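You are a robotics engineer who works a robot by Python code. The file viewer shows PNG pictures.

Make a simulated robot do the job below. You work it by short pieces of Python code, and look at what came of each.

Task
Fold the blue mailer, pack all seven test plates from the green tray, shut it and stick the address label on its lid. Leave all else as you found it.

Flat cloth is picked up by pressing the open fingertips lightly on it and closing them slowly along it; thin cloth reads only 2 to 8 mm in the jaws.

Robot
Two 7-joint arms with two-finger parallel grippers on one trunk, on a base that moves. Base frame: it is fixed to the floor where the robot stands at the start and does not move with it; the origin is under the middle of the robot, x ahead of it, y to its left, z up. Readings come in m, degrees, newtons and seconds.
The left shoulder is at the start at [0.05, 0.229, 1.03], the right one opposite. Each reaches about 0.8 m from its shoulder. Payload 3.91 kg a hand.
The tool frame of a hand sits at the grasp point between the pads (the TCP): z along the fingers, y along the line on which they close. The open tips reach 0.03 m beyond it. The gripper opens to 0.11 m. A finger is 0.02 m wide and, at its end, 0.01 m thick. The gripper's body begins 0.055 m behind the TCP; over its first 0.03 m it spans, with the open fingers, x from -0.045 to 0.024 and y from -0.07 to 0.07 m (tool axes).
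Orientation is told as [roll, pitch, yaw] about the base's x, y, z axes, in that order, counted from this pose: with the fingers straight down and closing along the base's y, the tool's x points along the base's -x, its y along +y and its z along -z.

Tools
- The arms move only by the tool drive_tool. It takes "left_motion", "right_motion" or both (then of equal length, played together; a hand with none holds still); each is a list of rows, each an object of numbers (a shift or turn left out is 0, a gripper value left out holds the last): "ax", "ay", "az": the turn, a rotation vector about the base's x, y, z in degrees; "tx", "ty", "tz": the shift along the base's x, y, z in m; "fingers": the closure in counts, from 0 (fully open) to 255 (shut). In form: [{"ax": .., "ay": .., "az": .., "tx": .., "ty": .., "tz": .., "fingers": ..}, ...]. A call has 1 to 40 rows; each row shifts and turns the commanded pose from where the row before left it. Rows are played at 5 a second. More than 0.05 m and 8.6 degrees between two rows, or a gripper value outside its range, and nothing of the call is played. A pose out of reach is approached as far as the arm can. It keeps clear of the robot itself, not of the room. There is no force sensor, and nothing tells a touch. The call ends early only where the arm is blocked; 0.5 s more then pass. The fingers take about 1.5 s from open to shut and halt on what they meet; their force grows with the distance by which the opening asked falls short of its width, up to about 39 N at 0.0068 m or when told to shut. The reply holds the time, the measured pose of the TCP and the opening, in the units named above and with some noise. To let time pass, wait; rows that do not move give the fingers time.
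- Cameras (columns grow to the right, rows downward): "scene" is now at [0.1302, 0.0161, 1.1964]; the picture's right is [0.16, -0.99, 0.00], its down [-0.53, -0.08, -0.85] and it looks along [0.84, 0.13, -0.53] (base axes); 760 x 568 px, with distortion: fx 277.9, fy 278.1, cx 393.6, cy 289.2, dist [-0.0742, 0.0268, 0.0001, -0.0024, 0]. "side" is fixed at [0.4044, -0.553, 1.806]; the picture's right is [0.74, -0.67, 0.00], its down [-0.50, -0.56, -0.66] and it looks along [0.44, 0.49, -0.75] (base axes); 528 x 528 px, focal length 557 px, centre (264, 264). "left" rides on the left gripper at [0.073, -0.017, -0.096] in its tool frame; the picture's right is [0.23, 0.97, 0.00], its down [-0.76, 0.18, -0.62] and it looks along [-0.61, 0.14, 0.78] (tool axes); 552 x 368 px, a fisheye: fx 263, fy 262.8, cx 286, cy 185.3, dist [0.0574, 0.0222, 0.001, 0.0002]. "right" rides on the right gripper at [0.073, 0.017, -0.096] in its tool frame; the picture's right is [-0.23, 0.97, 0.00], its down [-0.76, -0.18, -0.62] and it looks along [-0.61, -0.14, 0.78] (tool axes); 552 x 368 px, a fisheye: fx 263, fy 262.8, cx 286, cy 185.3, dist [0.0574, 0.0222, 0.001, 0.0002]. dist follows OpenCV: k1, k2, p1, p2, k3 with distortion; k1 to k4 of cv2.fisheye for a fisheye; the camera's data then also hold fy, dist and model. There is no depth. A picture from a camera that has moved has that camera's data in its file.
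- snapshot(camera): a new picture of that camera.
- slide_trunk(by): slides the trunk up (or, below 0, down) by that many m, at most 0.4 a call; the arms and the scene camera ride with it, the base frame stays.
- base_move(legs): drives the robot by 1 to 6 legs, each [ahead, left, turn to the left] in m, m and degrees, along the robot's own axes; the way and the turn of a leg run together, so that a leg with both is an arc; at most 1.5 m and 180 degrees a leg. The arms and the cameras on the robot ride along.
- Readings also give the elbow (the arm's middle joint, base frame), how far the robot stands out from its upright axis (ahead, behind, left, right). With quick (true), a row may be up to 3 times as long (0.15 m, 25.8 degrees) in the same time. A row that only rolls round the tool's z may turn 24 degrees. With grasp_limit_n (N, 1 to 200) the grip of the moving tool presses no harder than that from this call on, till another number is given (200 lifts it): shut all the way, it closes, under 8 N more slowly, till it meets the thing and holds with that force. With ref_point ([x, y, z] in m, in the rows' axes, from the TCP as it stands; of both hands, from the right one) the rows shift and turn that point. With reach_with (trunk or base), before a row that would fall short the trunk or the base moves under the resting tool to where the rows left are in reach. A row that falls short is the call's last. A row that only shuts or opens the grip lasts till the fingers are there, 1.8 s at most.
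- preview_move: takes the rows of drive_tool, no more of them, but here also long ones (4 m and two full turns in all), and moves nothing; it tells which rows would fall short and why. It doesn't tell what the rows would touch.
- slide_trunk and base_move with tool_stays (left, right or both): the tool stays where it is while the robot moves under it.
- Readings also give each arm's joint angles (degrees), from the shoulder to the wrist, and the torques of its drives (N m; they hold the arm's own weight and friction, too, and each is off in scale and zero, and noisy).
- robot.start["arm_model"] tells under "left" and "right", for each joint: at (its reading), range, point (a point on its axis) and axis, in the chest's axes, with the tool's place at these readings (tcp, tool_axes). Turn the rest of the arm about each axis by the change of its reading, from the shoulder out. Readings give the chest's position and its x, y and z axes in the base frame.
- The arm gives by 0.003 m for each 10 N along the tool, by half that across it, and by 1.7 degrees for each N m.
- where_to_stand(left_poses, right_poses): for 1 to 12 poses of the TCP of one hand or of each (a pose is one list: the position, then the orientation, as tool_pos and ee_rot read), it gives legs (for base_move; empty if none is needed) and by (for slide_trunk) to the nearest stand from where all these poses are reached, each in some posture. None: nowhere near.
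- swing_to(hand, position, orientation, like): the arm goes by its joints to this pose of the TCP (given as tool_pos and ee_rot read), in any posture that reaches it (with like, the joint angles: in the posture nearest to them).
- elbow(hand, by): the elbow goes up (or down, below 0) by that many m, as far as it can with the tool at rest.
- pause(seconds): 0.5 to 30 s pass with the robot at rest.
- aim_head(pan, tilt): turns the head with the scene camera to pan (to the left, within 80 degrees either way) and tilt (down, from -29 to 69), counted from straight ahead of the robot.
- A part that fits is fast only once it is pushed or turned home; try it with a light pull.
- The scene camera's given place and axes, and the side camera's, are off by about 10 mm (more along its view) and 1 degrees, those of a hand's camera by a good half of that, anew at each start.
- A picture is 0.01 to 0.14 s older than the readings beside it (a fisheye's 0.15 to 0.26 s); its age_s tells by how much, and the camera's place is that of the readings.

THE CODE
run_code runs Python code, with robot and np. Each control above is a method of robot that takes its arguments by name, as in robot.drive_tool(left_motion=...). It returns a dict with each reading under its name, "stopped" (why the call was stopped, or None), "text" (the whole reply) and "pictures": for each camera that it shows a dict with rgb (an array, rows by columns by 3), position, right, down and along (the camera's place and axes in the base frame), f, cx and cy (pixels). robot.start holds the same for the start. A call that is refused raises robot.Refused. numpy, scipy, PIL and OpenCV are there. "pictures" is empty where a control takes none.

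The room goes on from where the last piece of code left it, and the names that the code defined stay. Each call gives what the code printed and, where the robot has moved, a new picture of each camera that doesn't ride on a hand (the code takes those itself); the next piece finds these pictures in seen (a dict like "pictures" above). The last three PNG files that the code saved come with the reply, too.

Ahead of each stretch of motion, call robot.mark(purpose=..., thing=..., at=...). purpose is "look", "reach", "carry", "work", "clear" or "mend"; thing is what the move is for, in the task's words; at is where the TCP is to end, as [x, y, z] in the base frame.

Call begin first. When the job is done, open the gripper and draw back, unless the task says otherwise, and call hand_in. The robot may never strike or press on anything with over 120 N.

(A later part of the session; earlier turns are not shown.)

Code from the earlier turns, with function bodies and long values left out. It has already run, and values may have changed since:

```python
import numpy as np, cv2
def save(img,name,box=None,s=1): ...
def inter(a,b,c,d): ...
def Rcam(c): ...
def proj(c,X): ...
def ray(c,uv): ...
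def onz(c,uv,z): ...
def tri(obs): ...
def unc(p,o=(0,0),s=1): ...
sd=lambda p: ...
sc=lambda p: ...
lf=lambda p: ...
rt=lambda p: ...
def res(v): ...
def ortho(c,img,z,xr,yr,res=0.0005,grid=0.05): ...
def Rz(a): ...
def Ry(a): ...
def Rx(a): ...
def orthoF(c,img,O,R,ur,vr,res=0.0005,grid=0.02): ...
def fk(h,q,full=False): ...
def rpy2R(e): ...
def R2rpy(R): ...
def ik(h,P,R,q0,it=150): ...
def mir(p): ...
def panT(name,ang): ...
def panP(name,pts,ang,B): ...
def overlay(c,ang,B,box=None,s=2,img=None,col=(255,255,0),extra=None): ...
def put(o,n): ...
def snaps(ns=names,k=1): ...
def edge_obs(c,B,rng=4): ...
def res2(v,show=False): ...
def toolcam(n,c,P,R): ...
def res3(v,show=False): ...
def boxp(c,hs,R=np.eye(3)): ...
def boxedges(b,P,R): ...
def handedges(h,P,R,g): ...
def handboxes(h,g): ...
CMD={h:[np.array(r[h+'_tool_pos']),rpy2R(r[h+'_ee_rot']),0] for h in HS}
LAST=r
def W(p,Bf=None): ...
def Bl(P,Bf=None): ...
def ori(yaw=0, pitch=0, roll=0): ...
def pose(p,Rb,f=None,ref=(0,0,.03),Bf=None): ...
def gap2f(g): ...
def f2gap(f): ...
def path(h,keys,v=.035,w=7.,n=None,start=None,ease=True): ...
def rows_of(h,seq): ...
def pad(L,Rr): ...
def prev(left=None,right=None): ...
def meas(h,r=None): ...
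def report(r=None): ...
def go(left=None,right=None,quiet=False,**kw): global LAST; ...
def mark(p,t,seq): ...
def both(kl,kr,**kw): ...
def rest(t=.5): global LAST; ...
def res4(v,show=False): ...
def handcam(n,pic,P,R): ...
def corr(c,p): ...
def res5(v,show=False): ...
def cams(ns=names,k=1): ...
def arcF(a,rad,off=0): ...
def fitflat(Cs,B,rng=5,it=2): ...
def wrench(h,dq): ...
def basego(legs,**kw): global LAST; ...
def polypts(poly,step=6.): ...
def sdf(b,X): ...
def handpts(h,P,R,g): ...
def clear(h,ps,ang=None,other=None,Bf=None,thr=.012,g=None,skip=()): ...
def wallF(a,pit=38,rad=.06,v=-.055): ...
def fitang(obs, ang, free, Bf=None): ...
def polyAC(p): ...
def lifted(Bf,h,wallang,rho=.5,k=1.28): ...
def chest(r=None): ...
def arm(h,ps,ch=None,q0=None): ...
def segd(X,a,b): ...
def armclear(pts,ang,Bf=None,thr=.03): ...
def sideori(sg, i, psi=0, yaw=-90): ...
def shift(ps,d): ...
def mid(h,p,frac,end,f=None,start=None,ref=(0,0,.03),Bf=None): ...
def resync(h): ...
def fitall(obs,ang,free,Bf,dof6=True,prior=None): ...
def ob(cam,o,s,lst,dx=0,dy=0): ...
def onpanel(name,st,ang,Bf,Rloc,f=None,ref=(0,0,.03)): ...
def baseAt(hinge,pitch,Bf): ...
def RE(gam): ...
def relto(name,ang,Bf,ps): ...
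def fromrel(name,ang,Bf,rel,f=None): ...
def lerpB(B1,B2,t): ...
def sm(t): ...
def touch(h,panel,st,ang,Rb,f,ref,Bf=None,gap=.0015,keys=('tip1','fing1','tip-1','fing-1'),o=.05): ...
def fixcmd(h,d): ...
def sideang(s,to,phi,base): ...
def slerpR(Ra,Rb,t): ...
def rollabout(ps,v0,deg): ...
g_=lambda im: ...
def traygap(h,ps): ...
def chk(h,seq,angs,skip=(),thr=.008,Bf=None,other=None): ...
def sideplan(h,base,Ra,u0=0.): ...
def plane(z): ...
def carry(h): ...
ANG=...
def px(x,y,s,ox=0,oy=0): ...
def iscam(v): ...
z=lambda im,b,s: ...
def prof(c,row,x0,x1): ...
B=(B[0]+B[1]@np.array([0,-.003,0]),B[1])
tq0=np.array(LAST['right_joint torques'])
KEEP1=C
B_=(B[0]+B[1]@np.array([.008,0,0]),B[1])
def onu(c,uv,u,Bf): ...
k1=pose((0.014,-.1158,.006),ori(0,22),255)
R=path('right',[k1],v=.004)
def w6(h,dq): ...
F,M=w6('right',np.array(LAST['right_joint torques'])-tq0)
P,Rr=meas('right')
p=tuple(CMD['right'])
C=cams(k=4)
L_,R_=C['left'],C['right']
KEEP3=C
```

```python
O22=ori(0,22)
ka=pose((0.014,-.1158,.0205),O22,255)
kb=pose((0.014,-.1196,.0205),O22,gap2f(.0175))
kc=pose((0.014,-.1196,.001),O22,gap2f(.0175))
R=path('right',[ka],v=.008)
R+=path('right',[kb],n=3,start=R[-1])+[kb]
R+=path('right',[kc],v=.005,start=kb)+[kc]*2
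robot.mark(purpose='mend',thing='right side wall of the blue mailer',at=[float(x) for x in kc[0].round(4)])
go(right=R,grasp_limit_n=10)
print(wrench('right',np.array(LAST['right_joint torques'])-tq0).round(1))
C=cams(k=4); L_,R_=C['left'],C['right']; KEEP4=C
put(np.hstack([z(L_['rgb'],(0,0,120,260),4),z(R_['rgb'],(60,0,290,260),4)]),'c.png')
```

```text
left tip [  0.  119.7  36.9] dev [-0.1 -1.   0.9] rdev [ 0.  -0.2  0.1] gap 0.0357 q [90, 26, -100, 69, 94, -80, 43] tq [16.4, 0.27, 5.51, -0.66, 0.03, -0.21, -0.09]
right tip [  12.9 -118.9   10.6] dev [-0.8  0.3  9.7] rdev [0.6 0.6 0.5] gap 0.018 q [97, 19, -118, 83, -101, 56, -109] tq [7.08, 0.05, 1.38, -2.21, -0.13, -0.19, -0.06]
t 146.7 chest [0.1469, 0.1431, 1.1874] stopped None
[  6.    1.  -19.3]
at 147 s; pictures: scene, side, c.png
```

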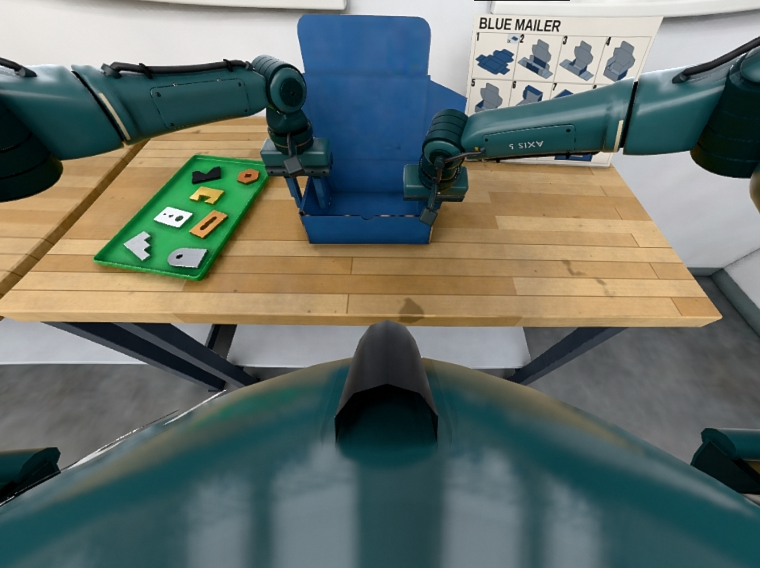

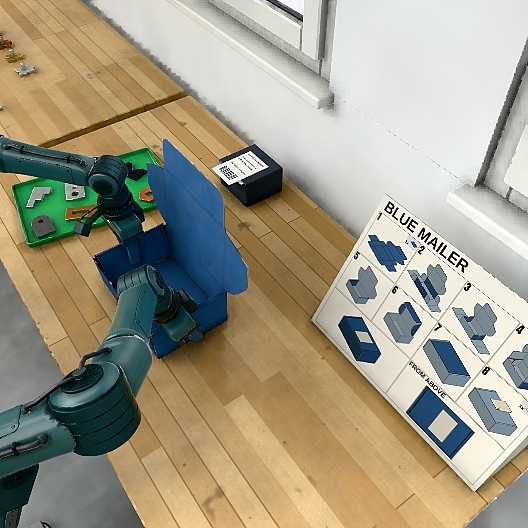

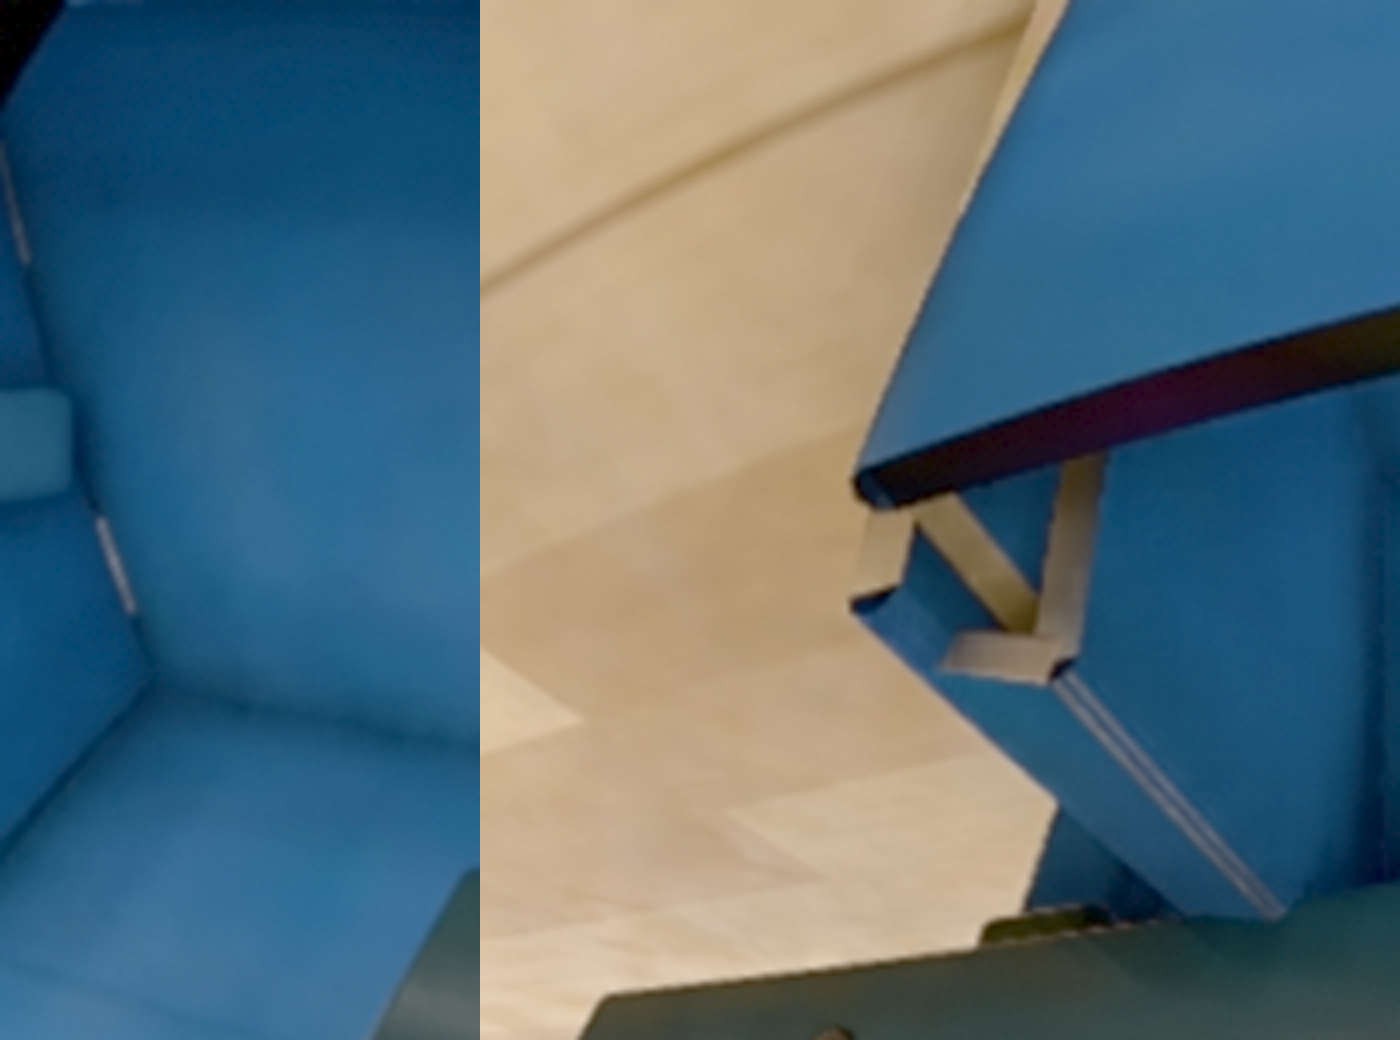

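```python
put(z(R_['rgb'],(140,100,230,200),12),'a.png')
put(np.hstack([z(KEEP3['left']['rgb'],(0,110,50,170),9),z(L_['rgb'],(0,110,50,170),9),z(R_['rgb'],(502,80,552,140),9)]),'b.png')
put(z(R_['rgb'],(0,0,552,368),2.5),'c.png')
```

```text
at 147 s; pictures: a.png, b.png, c.png
```

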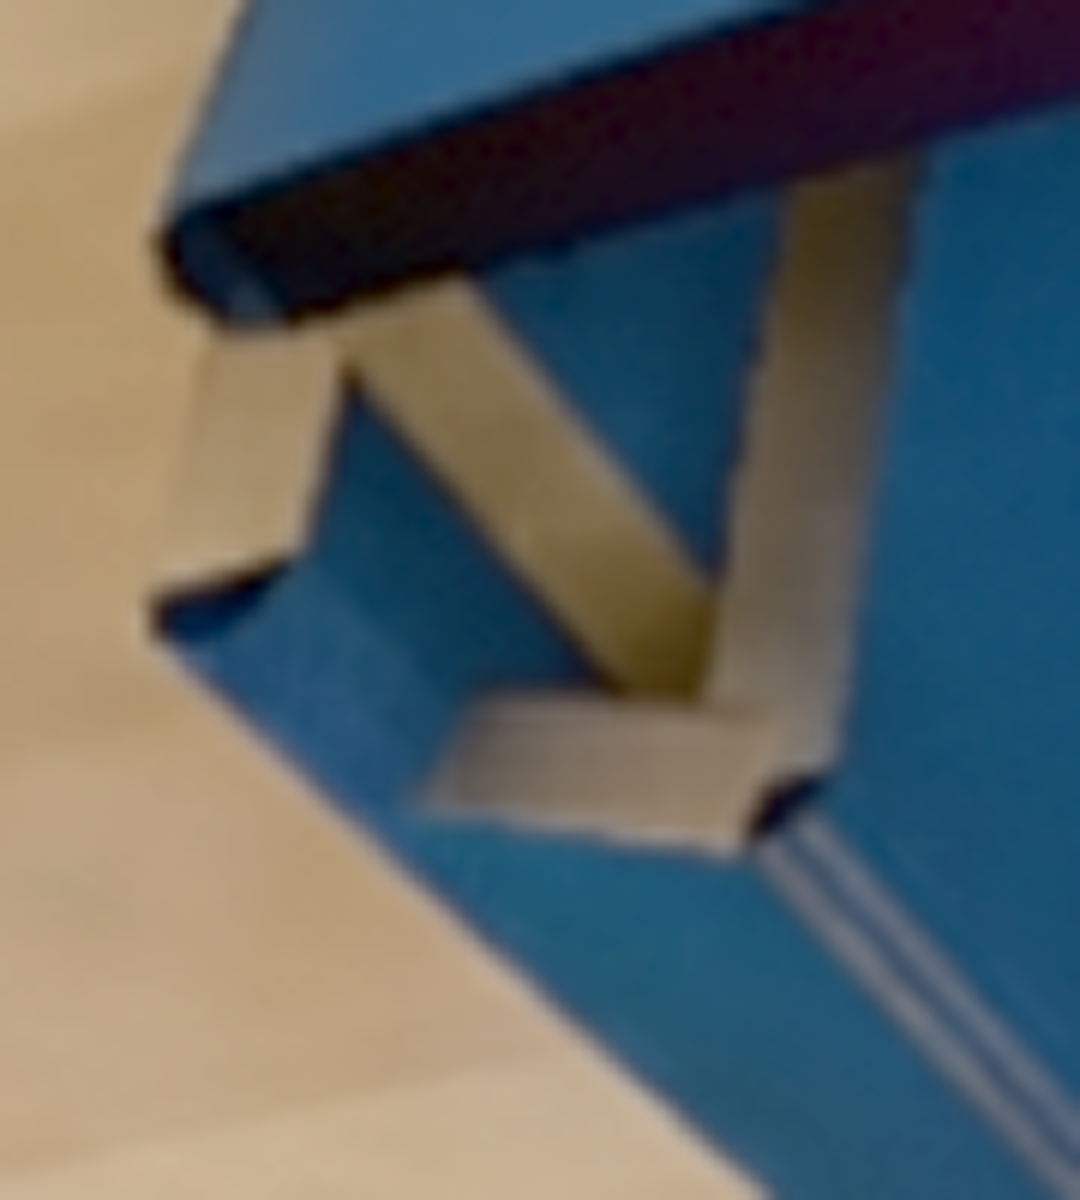

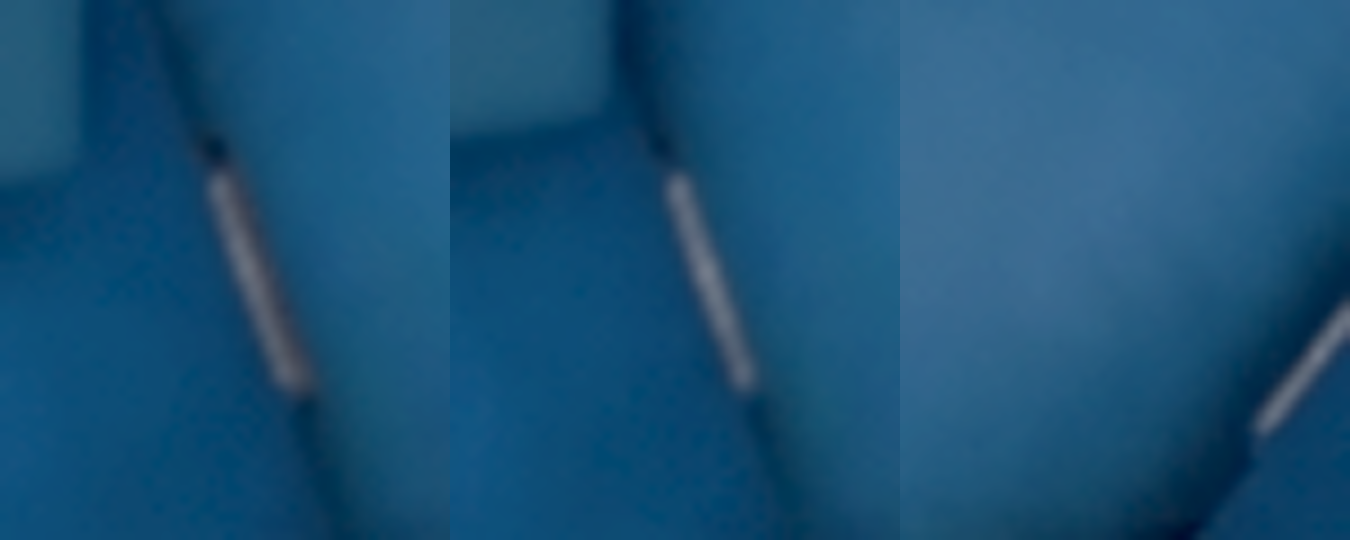

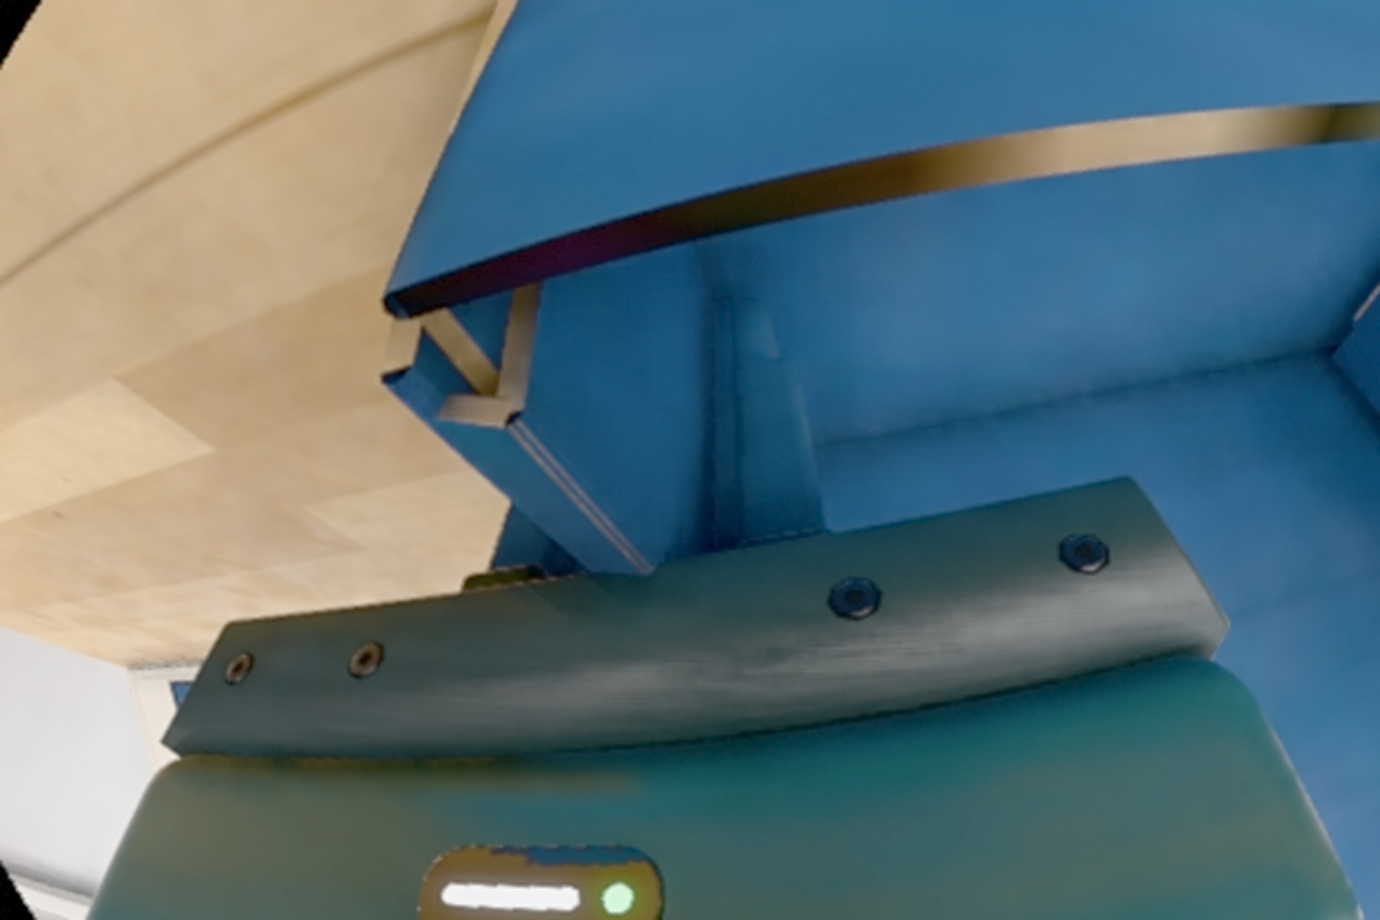

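```python
print(Bl(R_['position'],B_))
for nm,a,u in (('strip outer top',(418,805),-.076),('strip outer bot',(485,697),-.076),('strip inner top',(742,855),-.076),('strip inner bot',(700,703),-.076),('inner top inner',(838,770),-.076),('inner lower',(925,155),-.076),('inner lower o',(788,190),-.076),('outer top o',(148,612),-.0785),('outer top i',(295,558),-.0785),('outer lower i',(345,370),-.0785),('ear top',(470,280),-.079),('ear top2',(325,335),-.079)):
    print(nm,(onu(R_,px(*a,12,140,100),u,B_)*1000).round(1))
R1=KEEP1['right']
for nm,a,b in (('strip outer top',(335,848),(418,805)),('strip outer bot',(415,758),(485,697)),('strip inner top',(615,885),(742,855)),('inner top inner',(690,828),(838,770)),('outer top o',(120,660),(148,612)),('outer top i',(240,615),(295,558)),('ear',(385,345),(470,280))):
    X,e=tri([(R1,px(*a,12,140,60)),(R_,px(*b,12,140,100))]); print(nm,(Bl(X,B_)*1000).round(1),e)
```

```text
[-0.1041 -0.0973  0.106 ]
strip outer top [ -76.  -119.1   82.1]
strip outer bot [ -76.  -118.2   80.5]
strip inner top [ -76.  -114.    84.1]
strip inner bot [ -76.  -114.9   81.6]
inner top inner [ -76.  -112.8   83.2]
inner lower [ -76.  -112.3   72.4]
inner lower o [ -76.  -114.5   72.4]
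outer top o [ -78.5 -122.2   79.8]
outer top i [ -78.5 -119.8   79.6]
outer lower i [ -78.5 -119.7   76.3]
ear top [ -79.  -117.5   75.9]
ear top2 [ -79.  -119.8   76.1]
strip outer top [ -66.9 -125.5   74.3] [array([-2.3,  0.5]), array([ 2.6, -0.7])]
strip outer bot [ -66.5 -124.5   72. ] [array([-3. ,  0.6]), array([ 3.3, -0.7])]
strip inner top [ -64.6 -120.2   75.2] [array([-2.2,  0.7]), array([ 2.4, -0.8])]
inner top inner [ -63.1 -119.5   72.6] [array([-1.4,  0.6]), array([ 1.6, -0.7])]
outer top o [ -72.9 -126.7   74.2] [array([-3.3,  0.3]), array([ 3.8, -0.4])]
outer top i [ -71.8 -124.9   72.8] [array([-2.9,  0.5]), array([ 3.2, -0.6])]
ear [ -75.7 -119.5   71.9] [array([-2.7,  0.7]), array([ 3.1, -0.8])]
at 147 s; pictures: none, as the robot has not moved
```

```python
p=CMD['right']
go(right=[(p[0],p[1],gap2f(.012))]*5,grasp_limit_n=12)
print(wrench('right',np.array(LAST['right_joint torques'])-tq0).round(1))
C=cams(k=4); L_,R_=C['left'],C['right']; KEEP5=C
put(np.hstack([z(KEEP4['left']['rgb'],(0,110,50,170),9),z(L_['rgb'],(0,110,50,170),9)]),'b.png')
put(np.hstack([z(KEEP4['right']['rgb'],(140,100,230,200),7),z(R_['rgb'],(140,100,230,200),7)]),'a.png')
```

```text
left tip [ -0.  120.   36.9] dev [-0.1 -0.7  0.9] rdev [ 0.  -0.2  0.1] gap 0.0357 q [90, 26, -100, 69, 94, -81, 43] tq [16.61, 0.25, 5.7, -0.69, -0.05, -0.15, -0.07]
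right tip [  12.6 -117.    10.6] dev [-1.1  2.   9.7] rdev [1.  0.6 0.7] gap 0.0133 q [97, 19, -118, 83, -101, 56, -109] tq [7.62, 0.71, 0.26, -2.02, -0.28, 0.47, 0.19]
t 148.1 chest [0.147, 0.1433, 1.1874] stopped None
[  5.1  -1.7 -18.3]
at 148 s; pictures: scene, side, b.png, a.png
```

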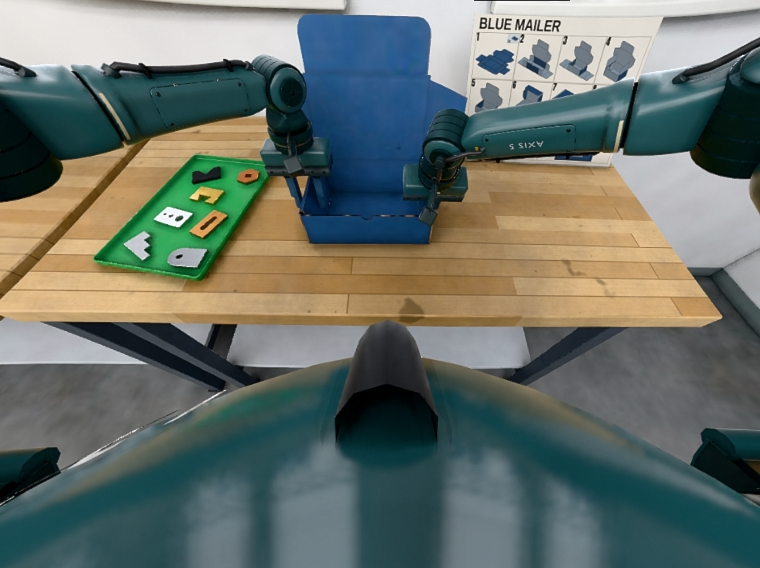

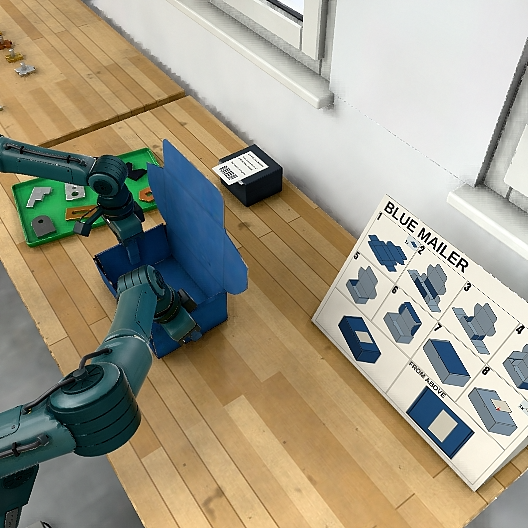

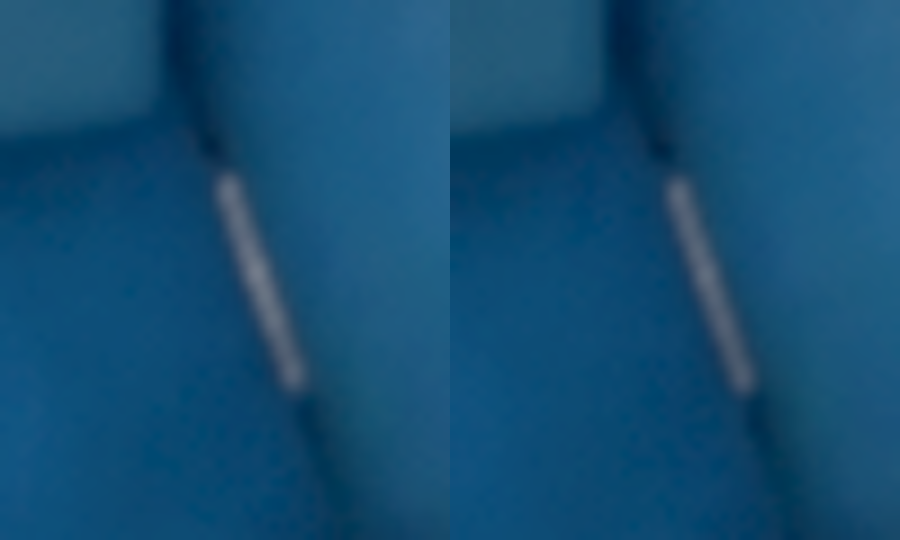

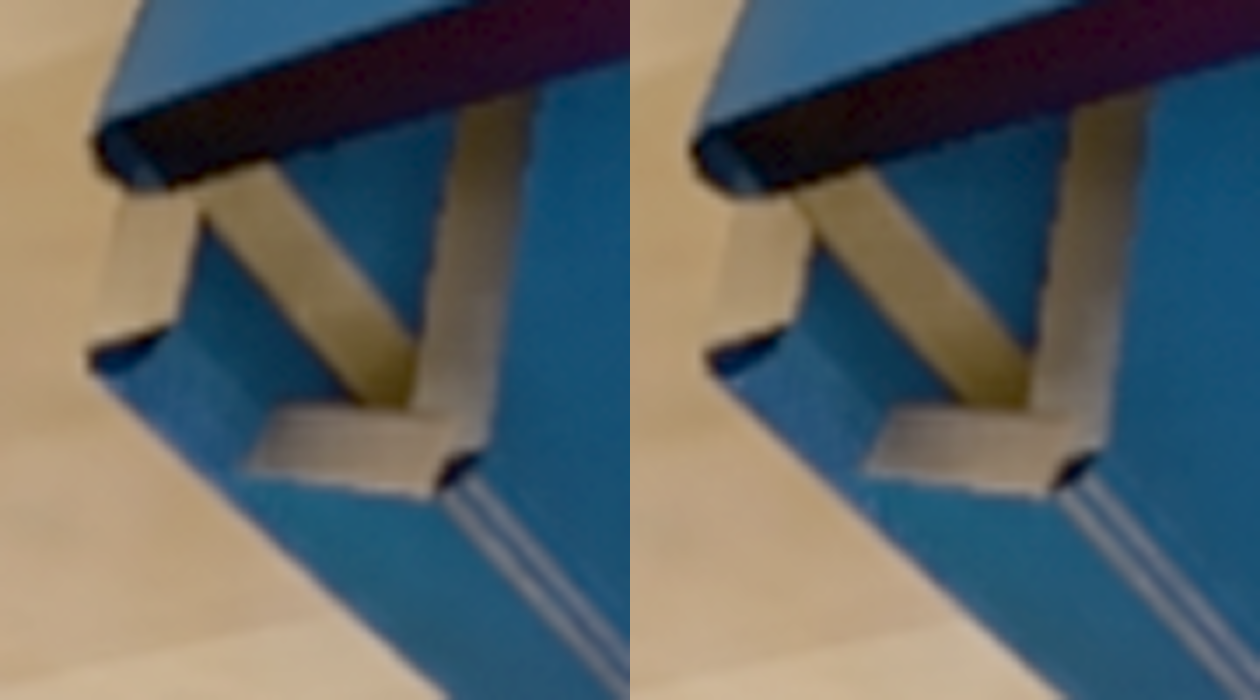

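```python
p=CMD['right']
go(right=[(p[0],p[1],255)]*6,grasp_limit_n=25)
print(wrench('right',np.array(LAST['right_joint torques'])-tq0).round(1))
C=cams(k=4); L_,R_=C['left'],C['right']; KEEP6=C
put(np.hstack([z(KEEP5['left']['rgb'],(0,110,50,170),9),z(L_['rgb'],(0,110,50,170),9)]),'b.png')
put(np.hstack([z(KEEP5['right']['rgb'],(120,100,230,200),6),z(R_['rgb'],(120,100,230,200),6)]),'a.png')
```

```text
left tip [ -0. 120.  37.] dev [-0.1 -0.7  1. ] rdev [ 0.  -0.2  0.1] gap 0.0357 q [90, 26, -100, 69, 94, -81, 43] tq [16.34, 0.08, 5.62, -0.66, 0.02, -0.19, -0.05]
right tip [  12.7 -117.4   10.6] dev [-1.   2.1  9.7] rdev [0.1 0.5 0.4] gap 0.0087 q [97, 18, -118, 83, -101, 57, -109] tq [7.42, 0.57, 0.82, -2.33, -0.12, 0.03, 0.18]
t 149.7 chest [0.147, 0.1433, 1.1874] stopped None
[  5.5  -0.1 -19. ]
at 150 s; pictures: scene, side, b.png, a.png
```

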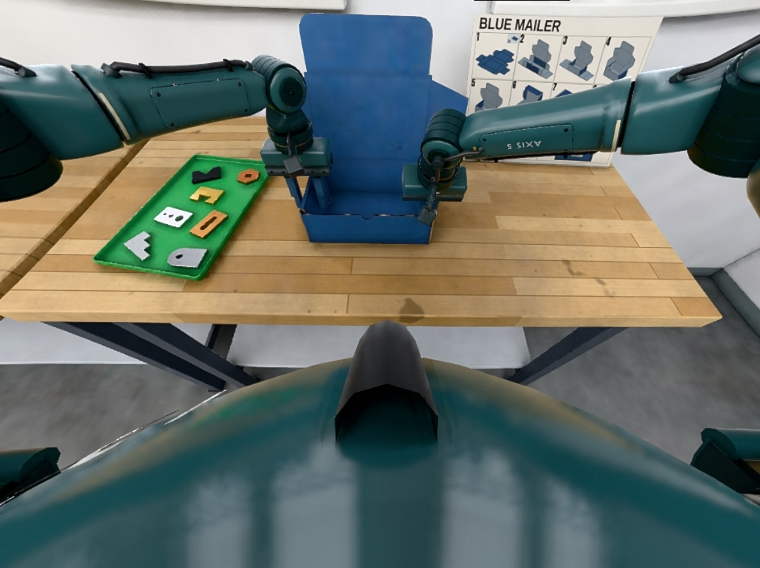

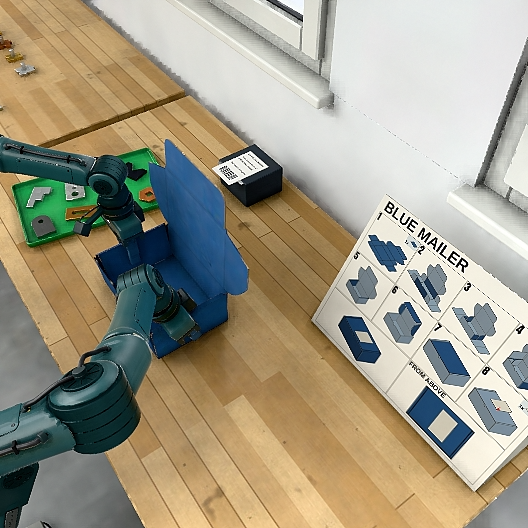

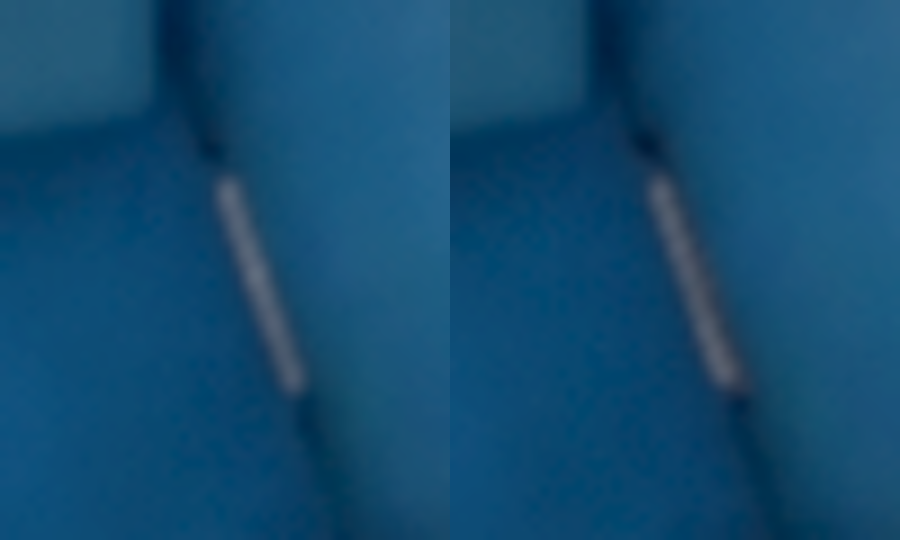

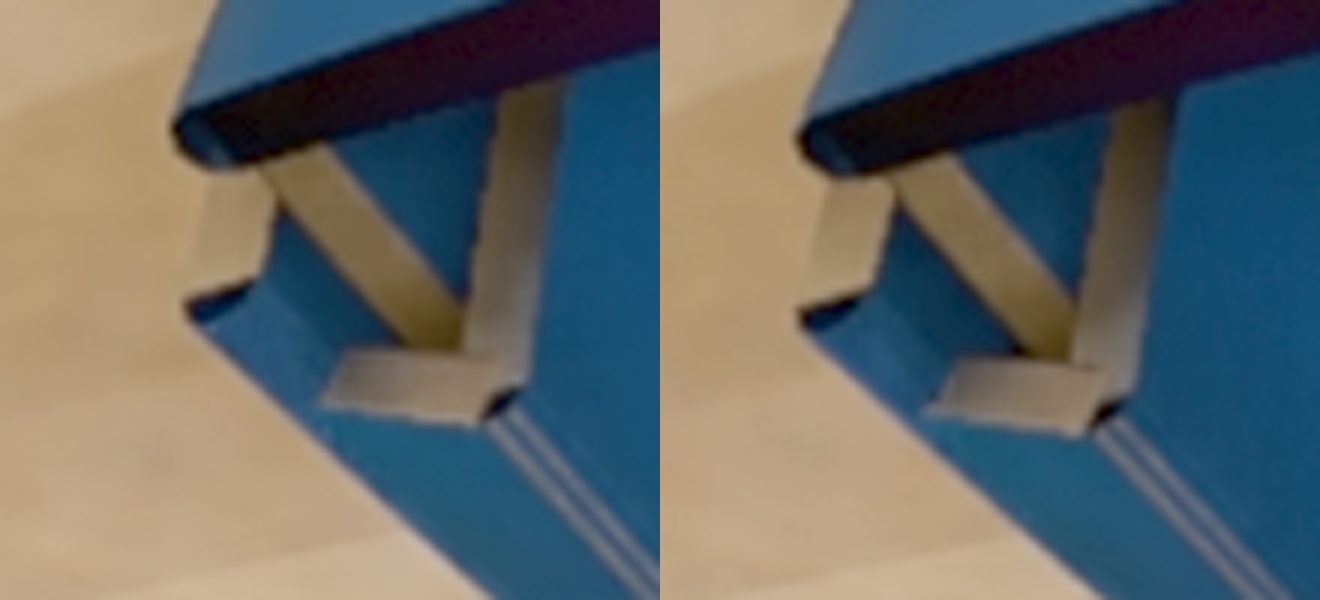

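```python
p=CMD['right']
go(right=[(p[0],p[1],f) for f in (235,228,222,212,204,204,204)])
print(wrench('right',np.array(LAST['right_joint torques'])-tq0).round(1))
C=cams(k=4); L_,R_=C['left'],C['right']; KEEP7=C
put(np.hstack([z(KEEP6['left']['rgb'],(0,90,50,170),9),z(L_['rgb'],(0,90,50,170),9)]),'b.png')
put(np.hstack([z(KEEP6['right']['rgb'],(120,100,320,240),3.5),z(R_['rgb'],(120,100,320,240),3.5)]),'a.png')
```

```text
left tip [ -2.2 120.3  36.6] dev [-2.3 -0.4  0.6] rdev [ 0.  -0.2  0.1] gap 0.0357 q [90, 26, -100, 69, 94, -81, 43] tq [16.32, 0.09, 5.67, -0.81, -0.02, -0.13, -0.06]
right tip [  13.7 -117.9    9.3] dev [-0.   1.6  8.4] rdev [0.2 0.6 0.3] gap 0.0219 q [97, 18, -118, 83, -101, 57, -109] tq [8.27, 1.45, 0.77, -2.06, -0.29, 0.11, -0.14]
t 151.5 chest [0.1472, 0.1433, 1.1874] stopped None
[  5.7  -0.8 -17.8]
at 152 s; pictures: scene, side, b.png, a.png
```

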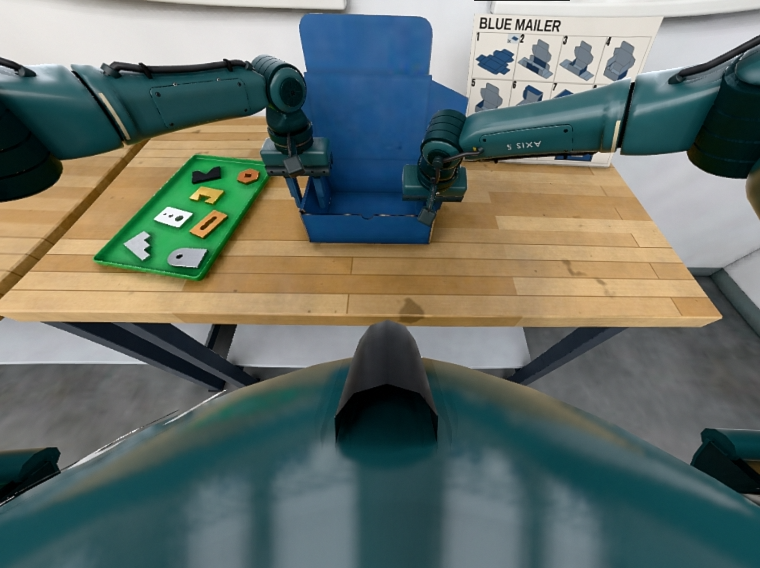

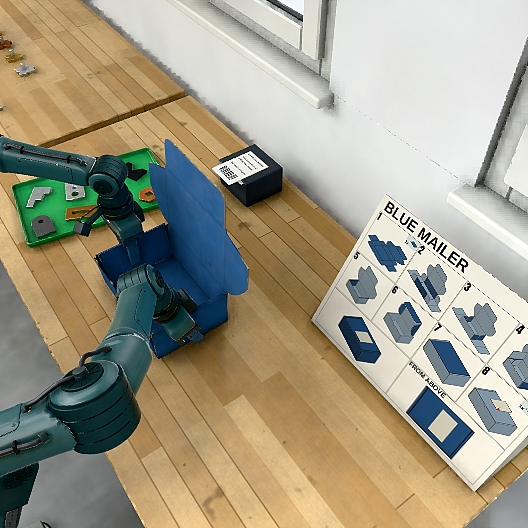

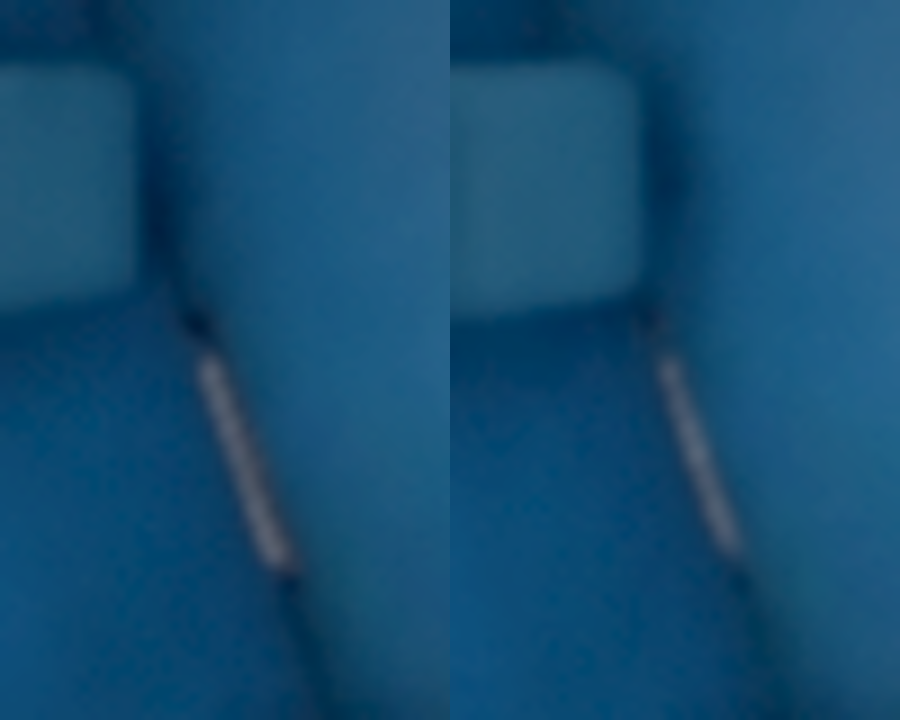

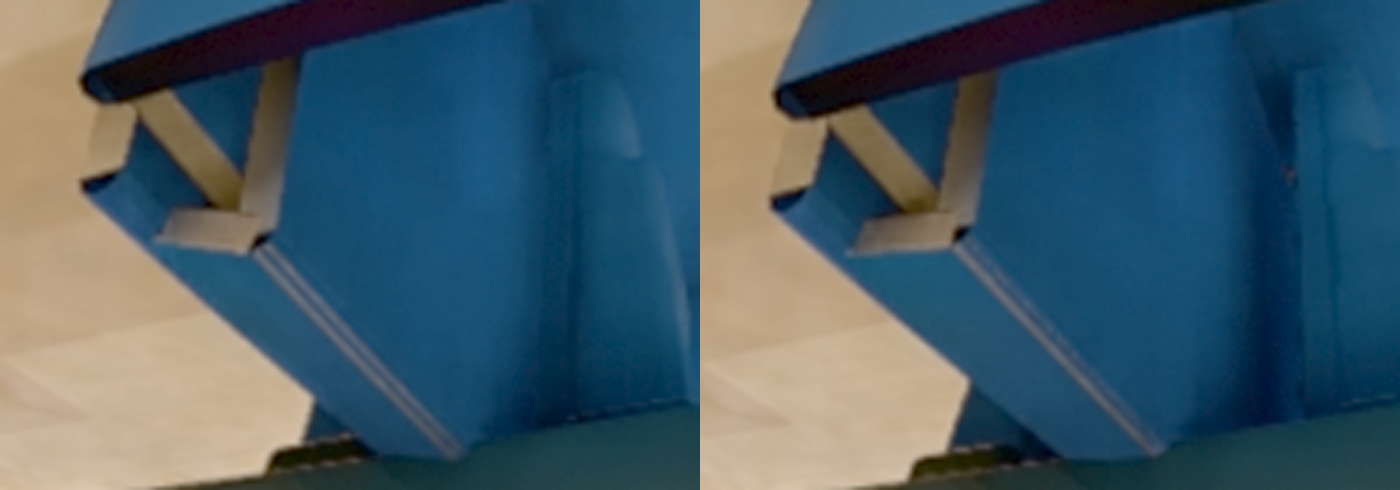

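```python
p=CMD['right']; k=(p[0]+np.array([0,0,-.011]),p[1],p[2])
R=path('right',[k],v=.004)
go(right=R+[k]*6)
print(wrench('right',np.array(LAST['right_joint torques'])-tq0).round(1))
C=cams(k=4); L_,R_=C['left'],C['right']; KEEP8=C
put(np.hstack([z(KEEP7['left']['rgb'],(0,90,50,170),9),z(L_['rgb'],(0,90,50,170),9)]),'b.png')
put(np.hstack([z(KEEP7['right']['rgb'],(120,110,230,210),6),z(R_['rgb'],(120,110,230,210),6)]),'a.png')
```

```text
left tip [ -2.2 120.6  36.7] dev [-2.4 -0.   0.7] rdev [ 0.  -0.3  0.1] gap 0.0357 q [90, 26, -100, 69, 94, -81, 43] tq [16.62, 0.3, 5.66, -0.75, -0.02, -0.17, -0.06]
right tip [  12.5 -116.3    8. ] dev [-0.7  2.9 18.3] rdev [0.7 1.6 0.4] gap 0.0219 q [97, 18, -118, 82, -100, 57, -110] tq [-0.37, 0.21, -3.8, -0.99, 0.05, 0.07, -0.05]
t 153.6 chest [0.1459, 0.1457, 1.1868] stopped None
[  9.9   0.8 -35.9]
at 154 s; pictures: scene, side, b.png, a.png
```

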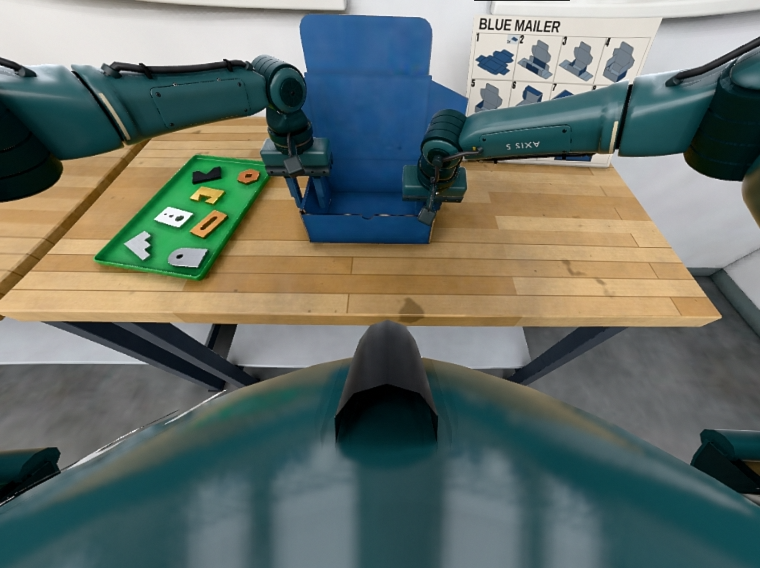

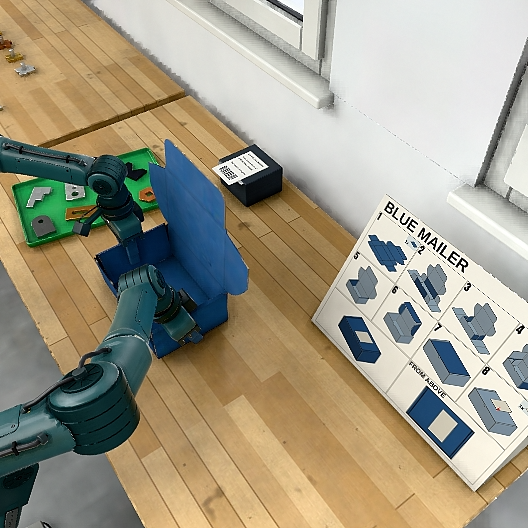

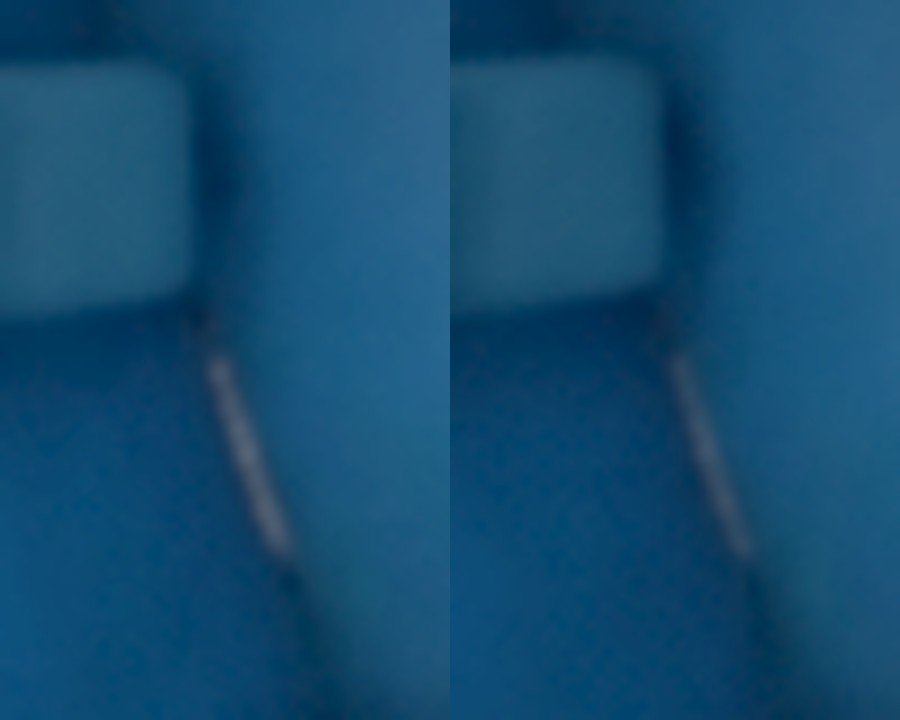

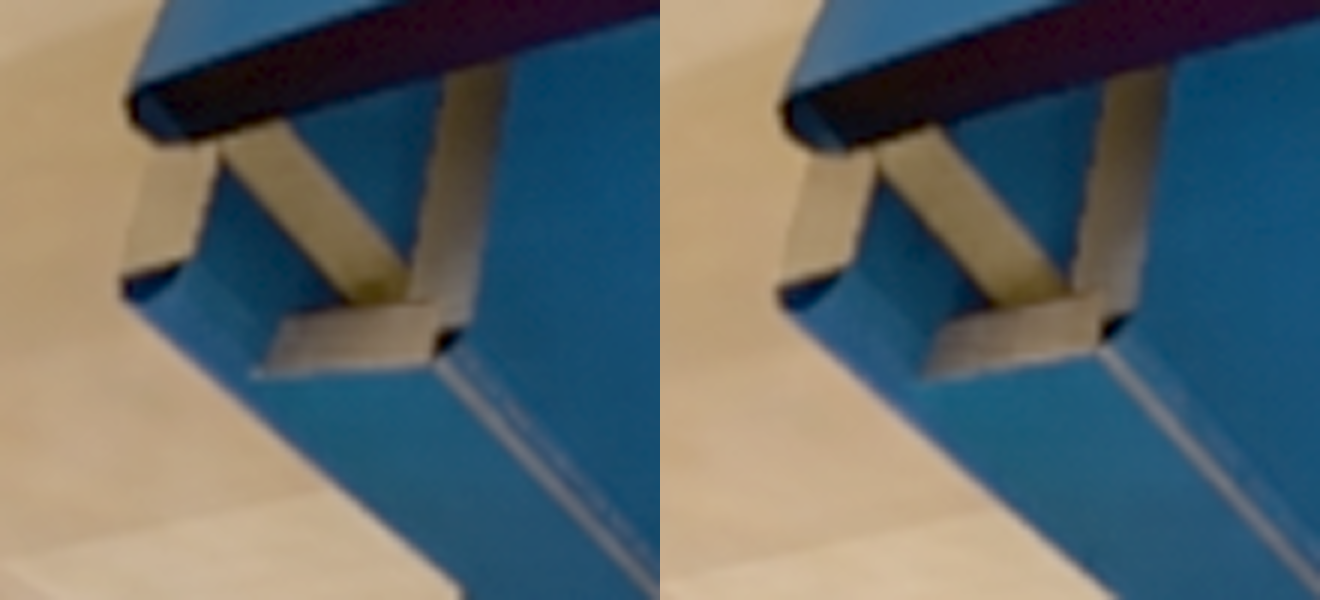

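```python
B_=(B[0]+B[1]@np.array([.008,-.001,0]),B[1])
put(overlay(L_,ANG,B_,box=(0,0,400,260),s=3,img=g_(L_['rgb'])),'c.png')
for r in (60,100,140):
    im=L_['rgb'][r-1:r+2,290:370].astype(float).mean(0); tb=(im[:,0]>im[:,2]).astype(int); e=np.where(np.diff(tb)!=0)[0][0]
    print(r,(Bl(onz(L_,np.array([290+e+.5,r]),B[0][2]+.081))*1000).round(1))
put(overlay(C['scene'],ANG,B_,box=(280,160,470,260),s=6,img=g_(C['scene']['rgb'])),'b.png')
k1=pose((0.014,.1256,.021),O22,gap2f(.024)); k2=pose((0.014,.1256,-.010),O22,gap2f(.024))
Lp=path('left',[k1],v=.02,w=5); prev(Lp+path('left',[k2],v=.006,start=k1))
print([c for c in clear('left',pose((0.014,.1256,.008),O22,gap2f(.024)),ANG,CMD['right'],Bf=B_,thr=.01) if c[0][:3] not in('tip','fin')])
```

```text
60 [-64.9 114.7  81. ]
100 [-52.8 122.1  81. ]
140 [-36.7 121.9  81. ]
13 rows: every row is in reach
[('rail', 'eFL', 1), ('rail', 'oL', -2), ('rail', 'sL', -2), ('rail', 'iL', -2)]
at 154 s; pictures: scene, side, c.png, b.png
```

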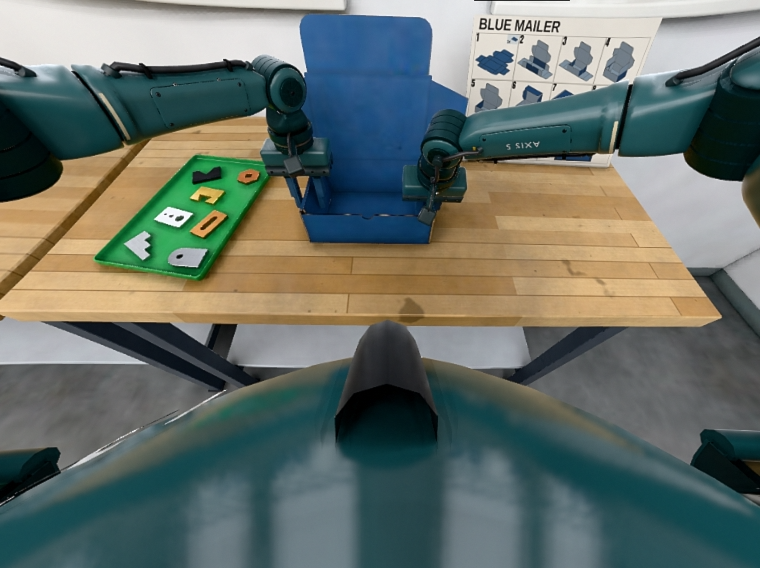

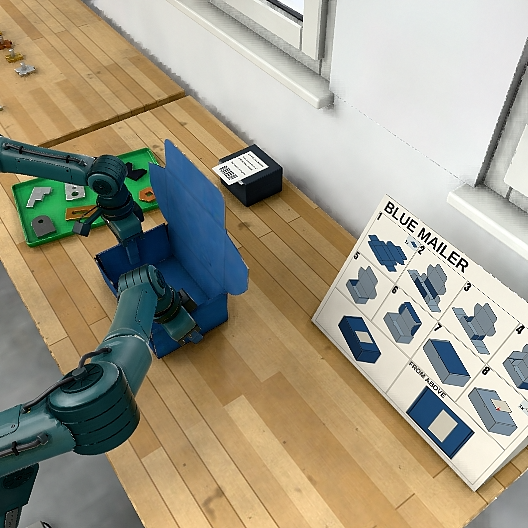

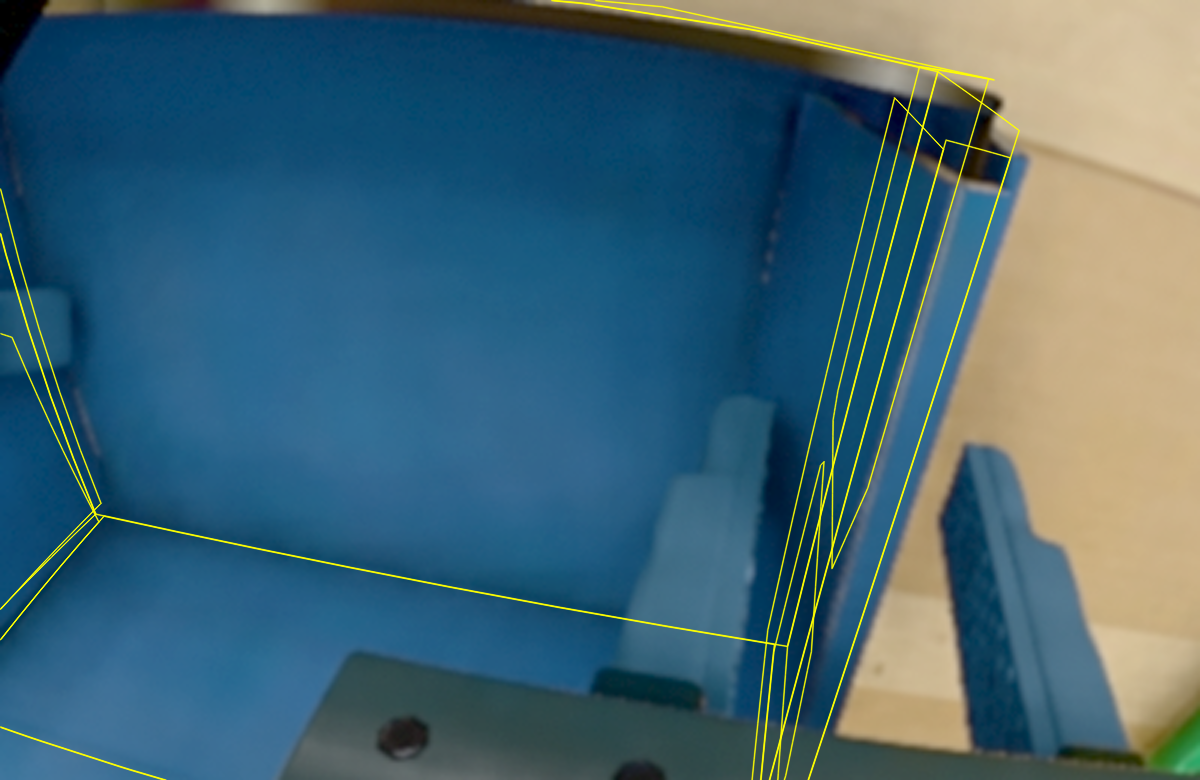

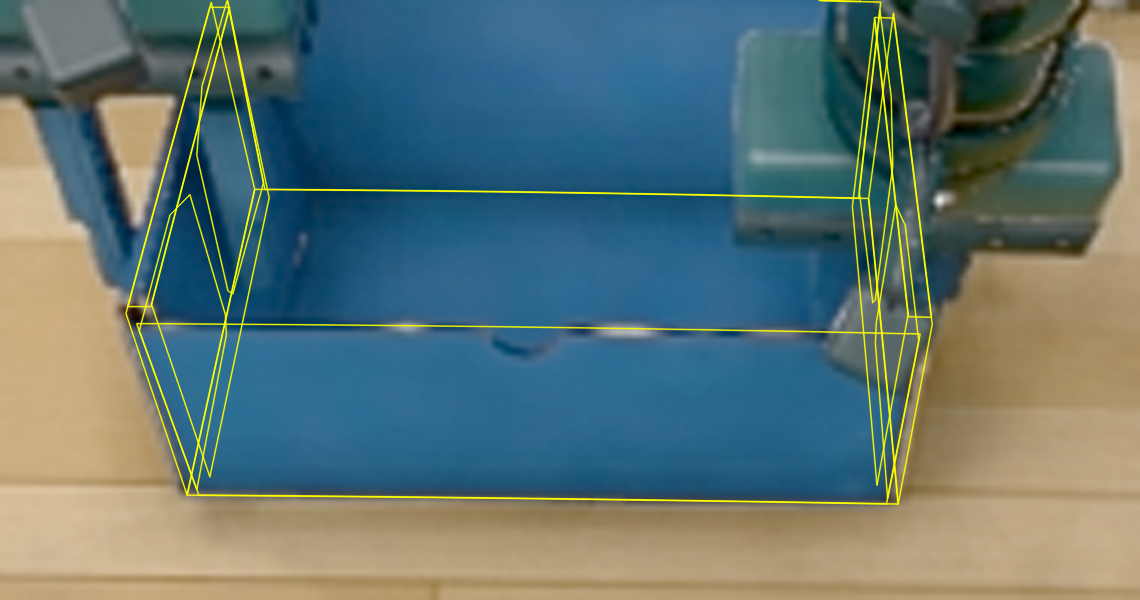

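```python
k1=pose((0.017,.1275,.021),O22,gap2f(.024))
Lp=path('left',[k1],v=.02,w=5)
robot.mark(purpose='mend',thing='left side wall of the blue mailer',at=[float(x) for x in k1[0].round(4)])
go(left=Lp+[k1])
tqL=np.array(LAST['left_joint torques'])
C=cams(k=4); L_,R_=C['left'],C['right']; KEEP9=C
put(z(L_['rgb'],(200,0,480,260),4),'a.png'); put(z(R_['rgb'],(472,60,552,160),8),'b.png')
```

```text
left tip [ 13.8 125.   22. ] dev [-3.3 -2.5  1. ] rdev [ 0.  -0.2  0. ] gap 0.0243 q [89, 34, -104, 89, 70, -64, 61] tq [15.32, 1.73, 5.6, -1.82, -0.55, -0.5, -0.07]
right tip [  12.6 -116.4    8. ] dev [-0.6  2.8 18.3] rdev [0.6 1.6 0.4] gap 0.0219 q [97, 18, -118, 82, -100, 57, -110] tq [0.34, 0.56, -3.7, -0.25, -0.01, 0.06, -0.04]
t 155.6 chest [0.1459, 0.1454, 1.1868] stopped None
at 156 s; pictures: scene, side, a.png, b.png
```

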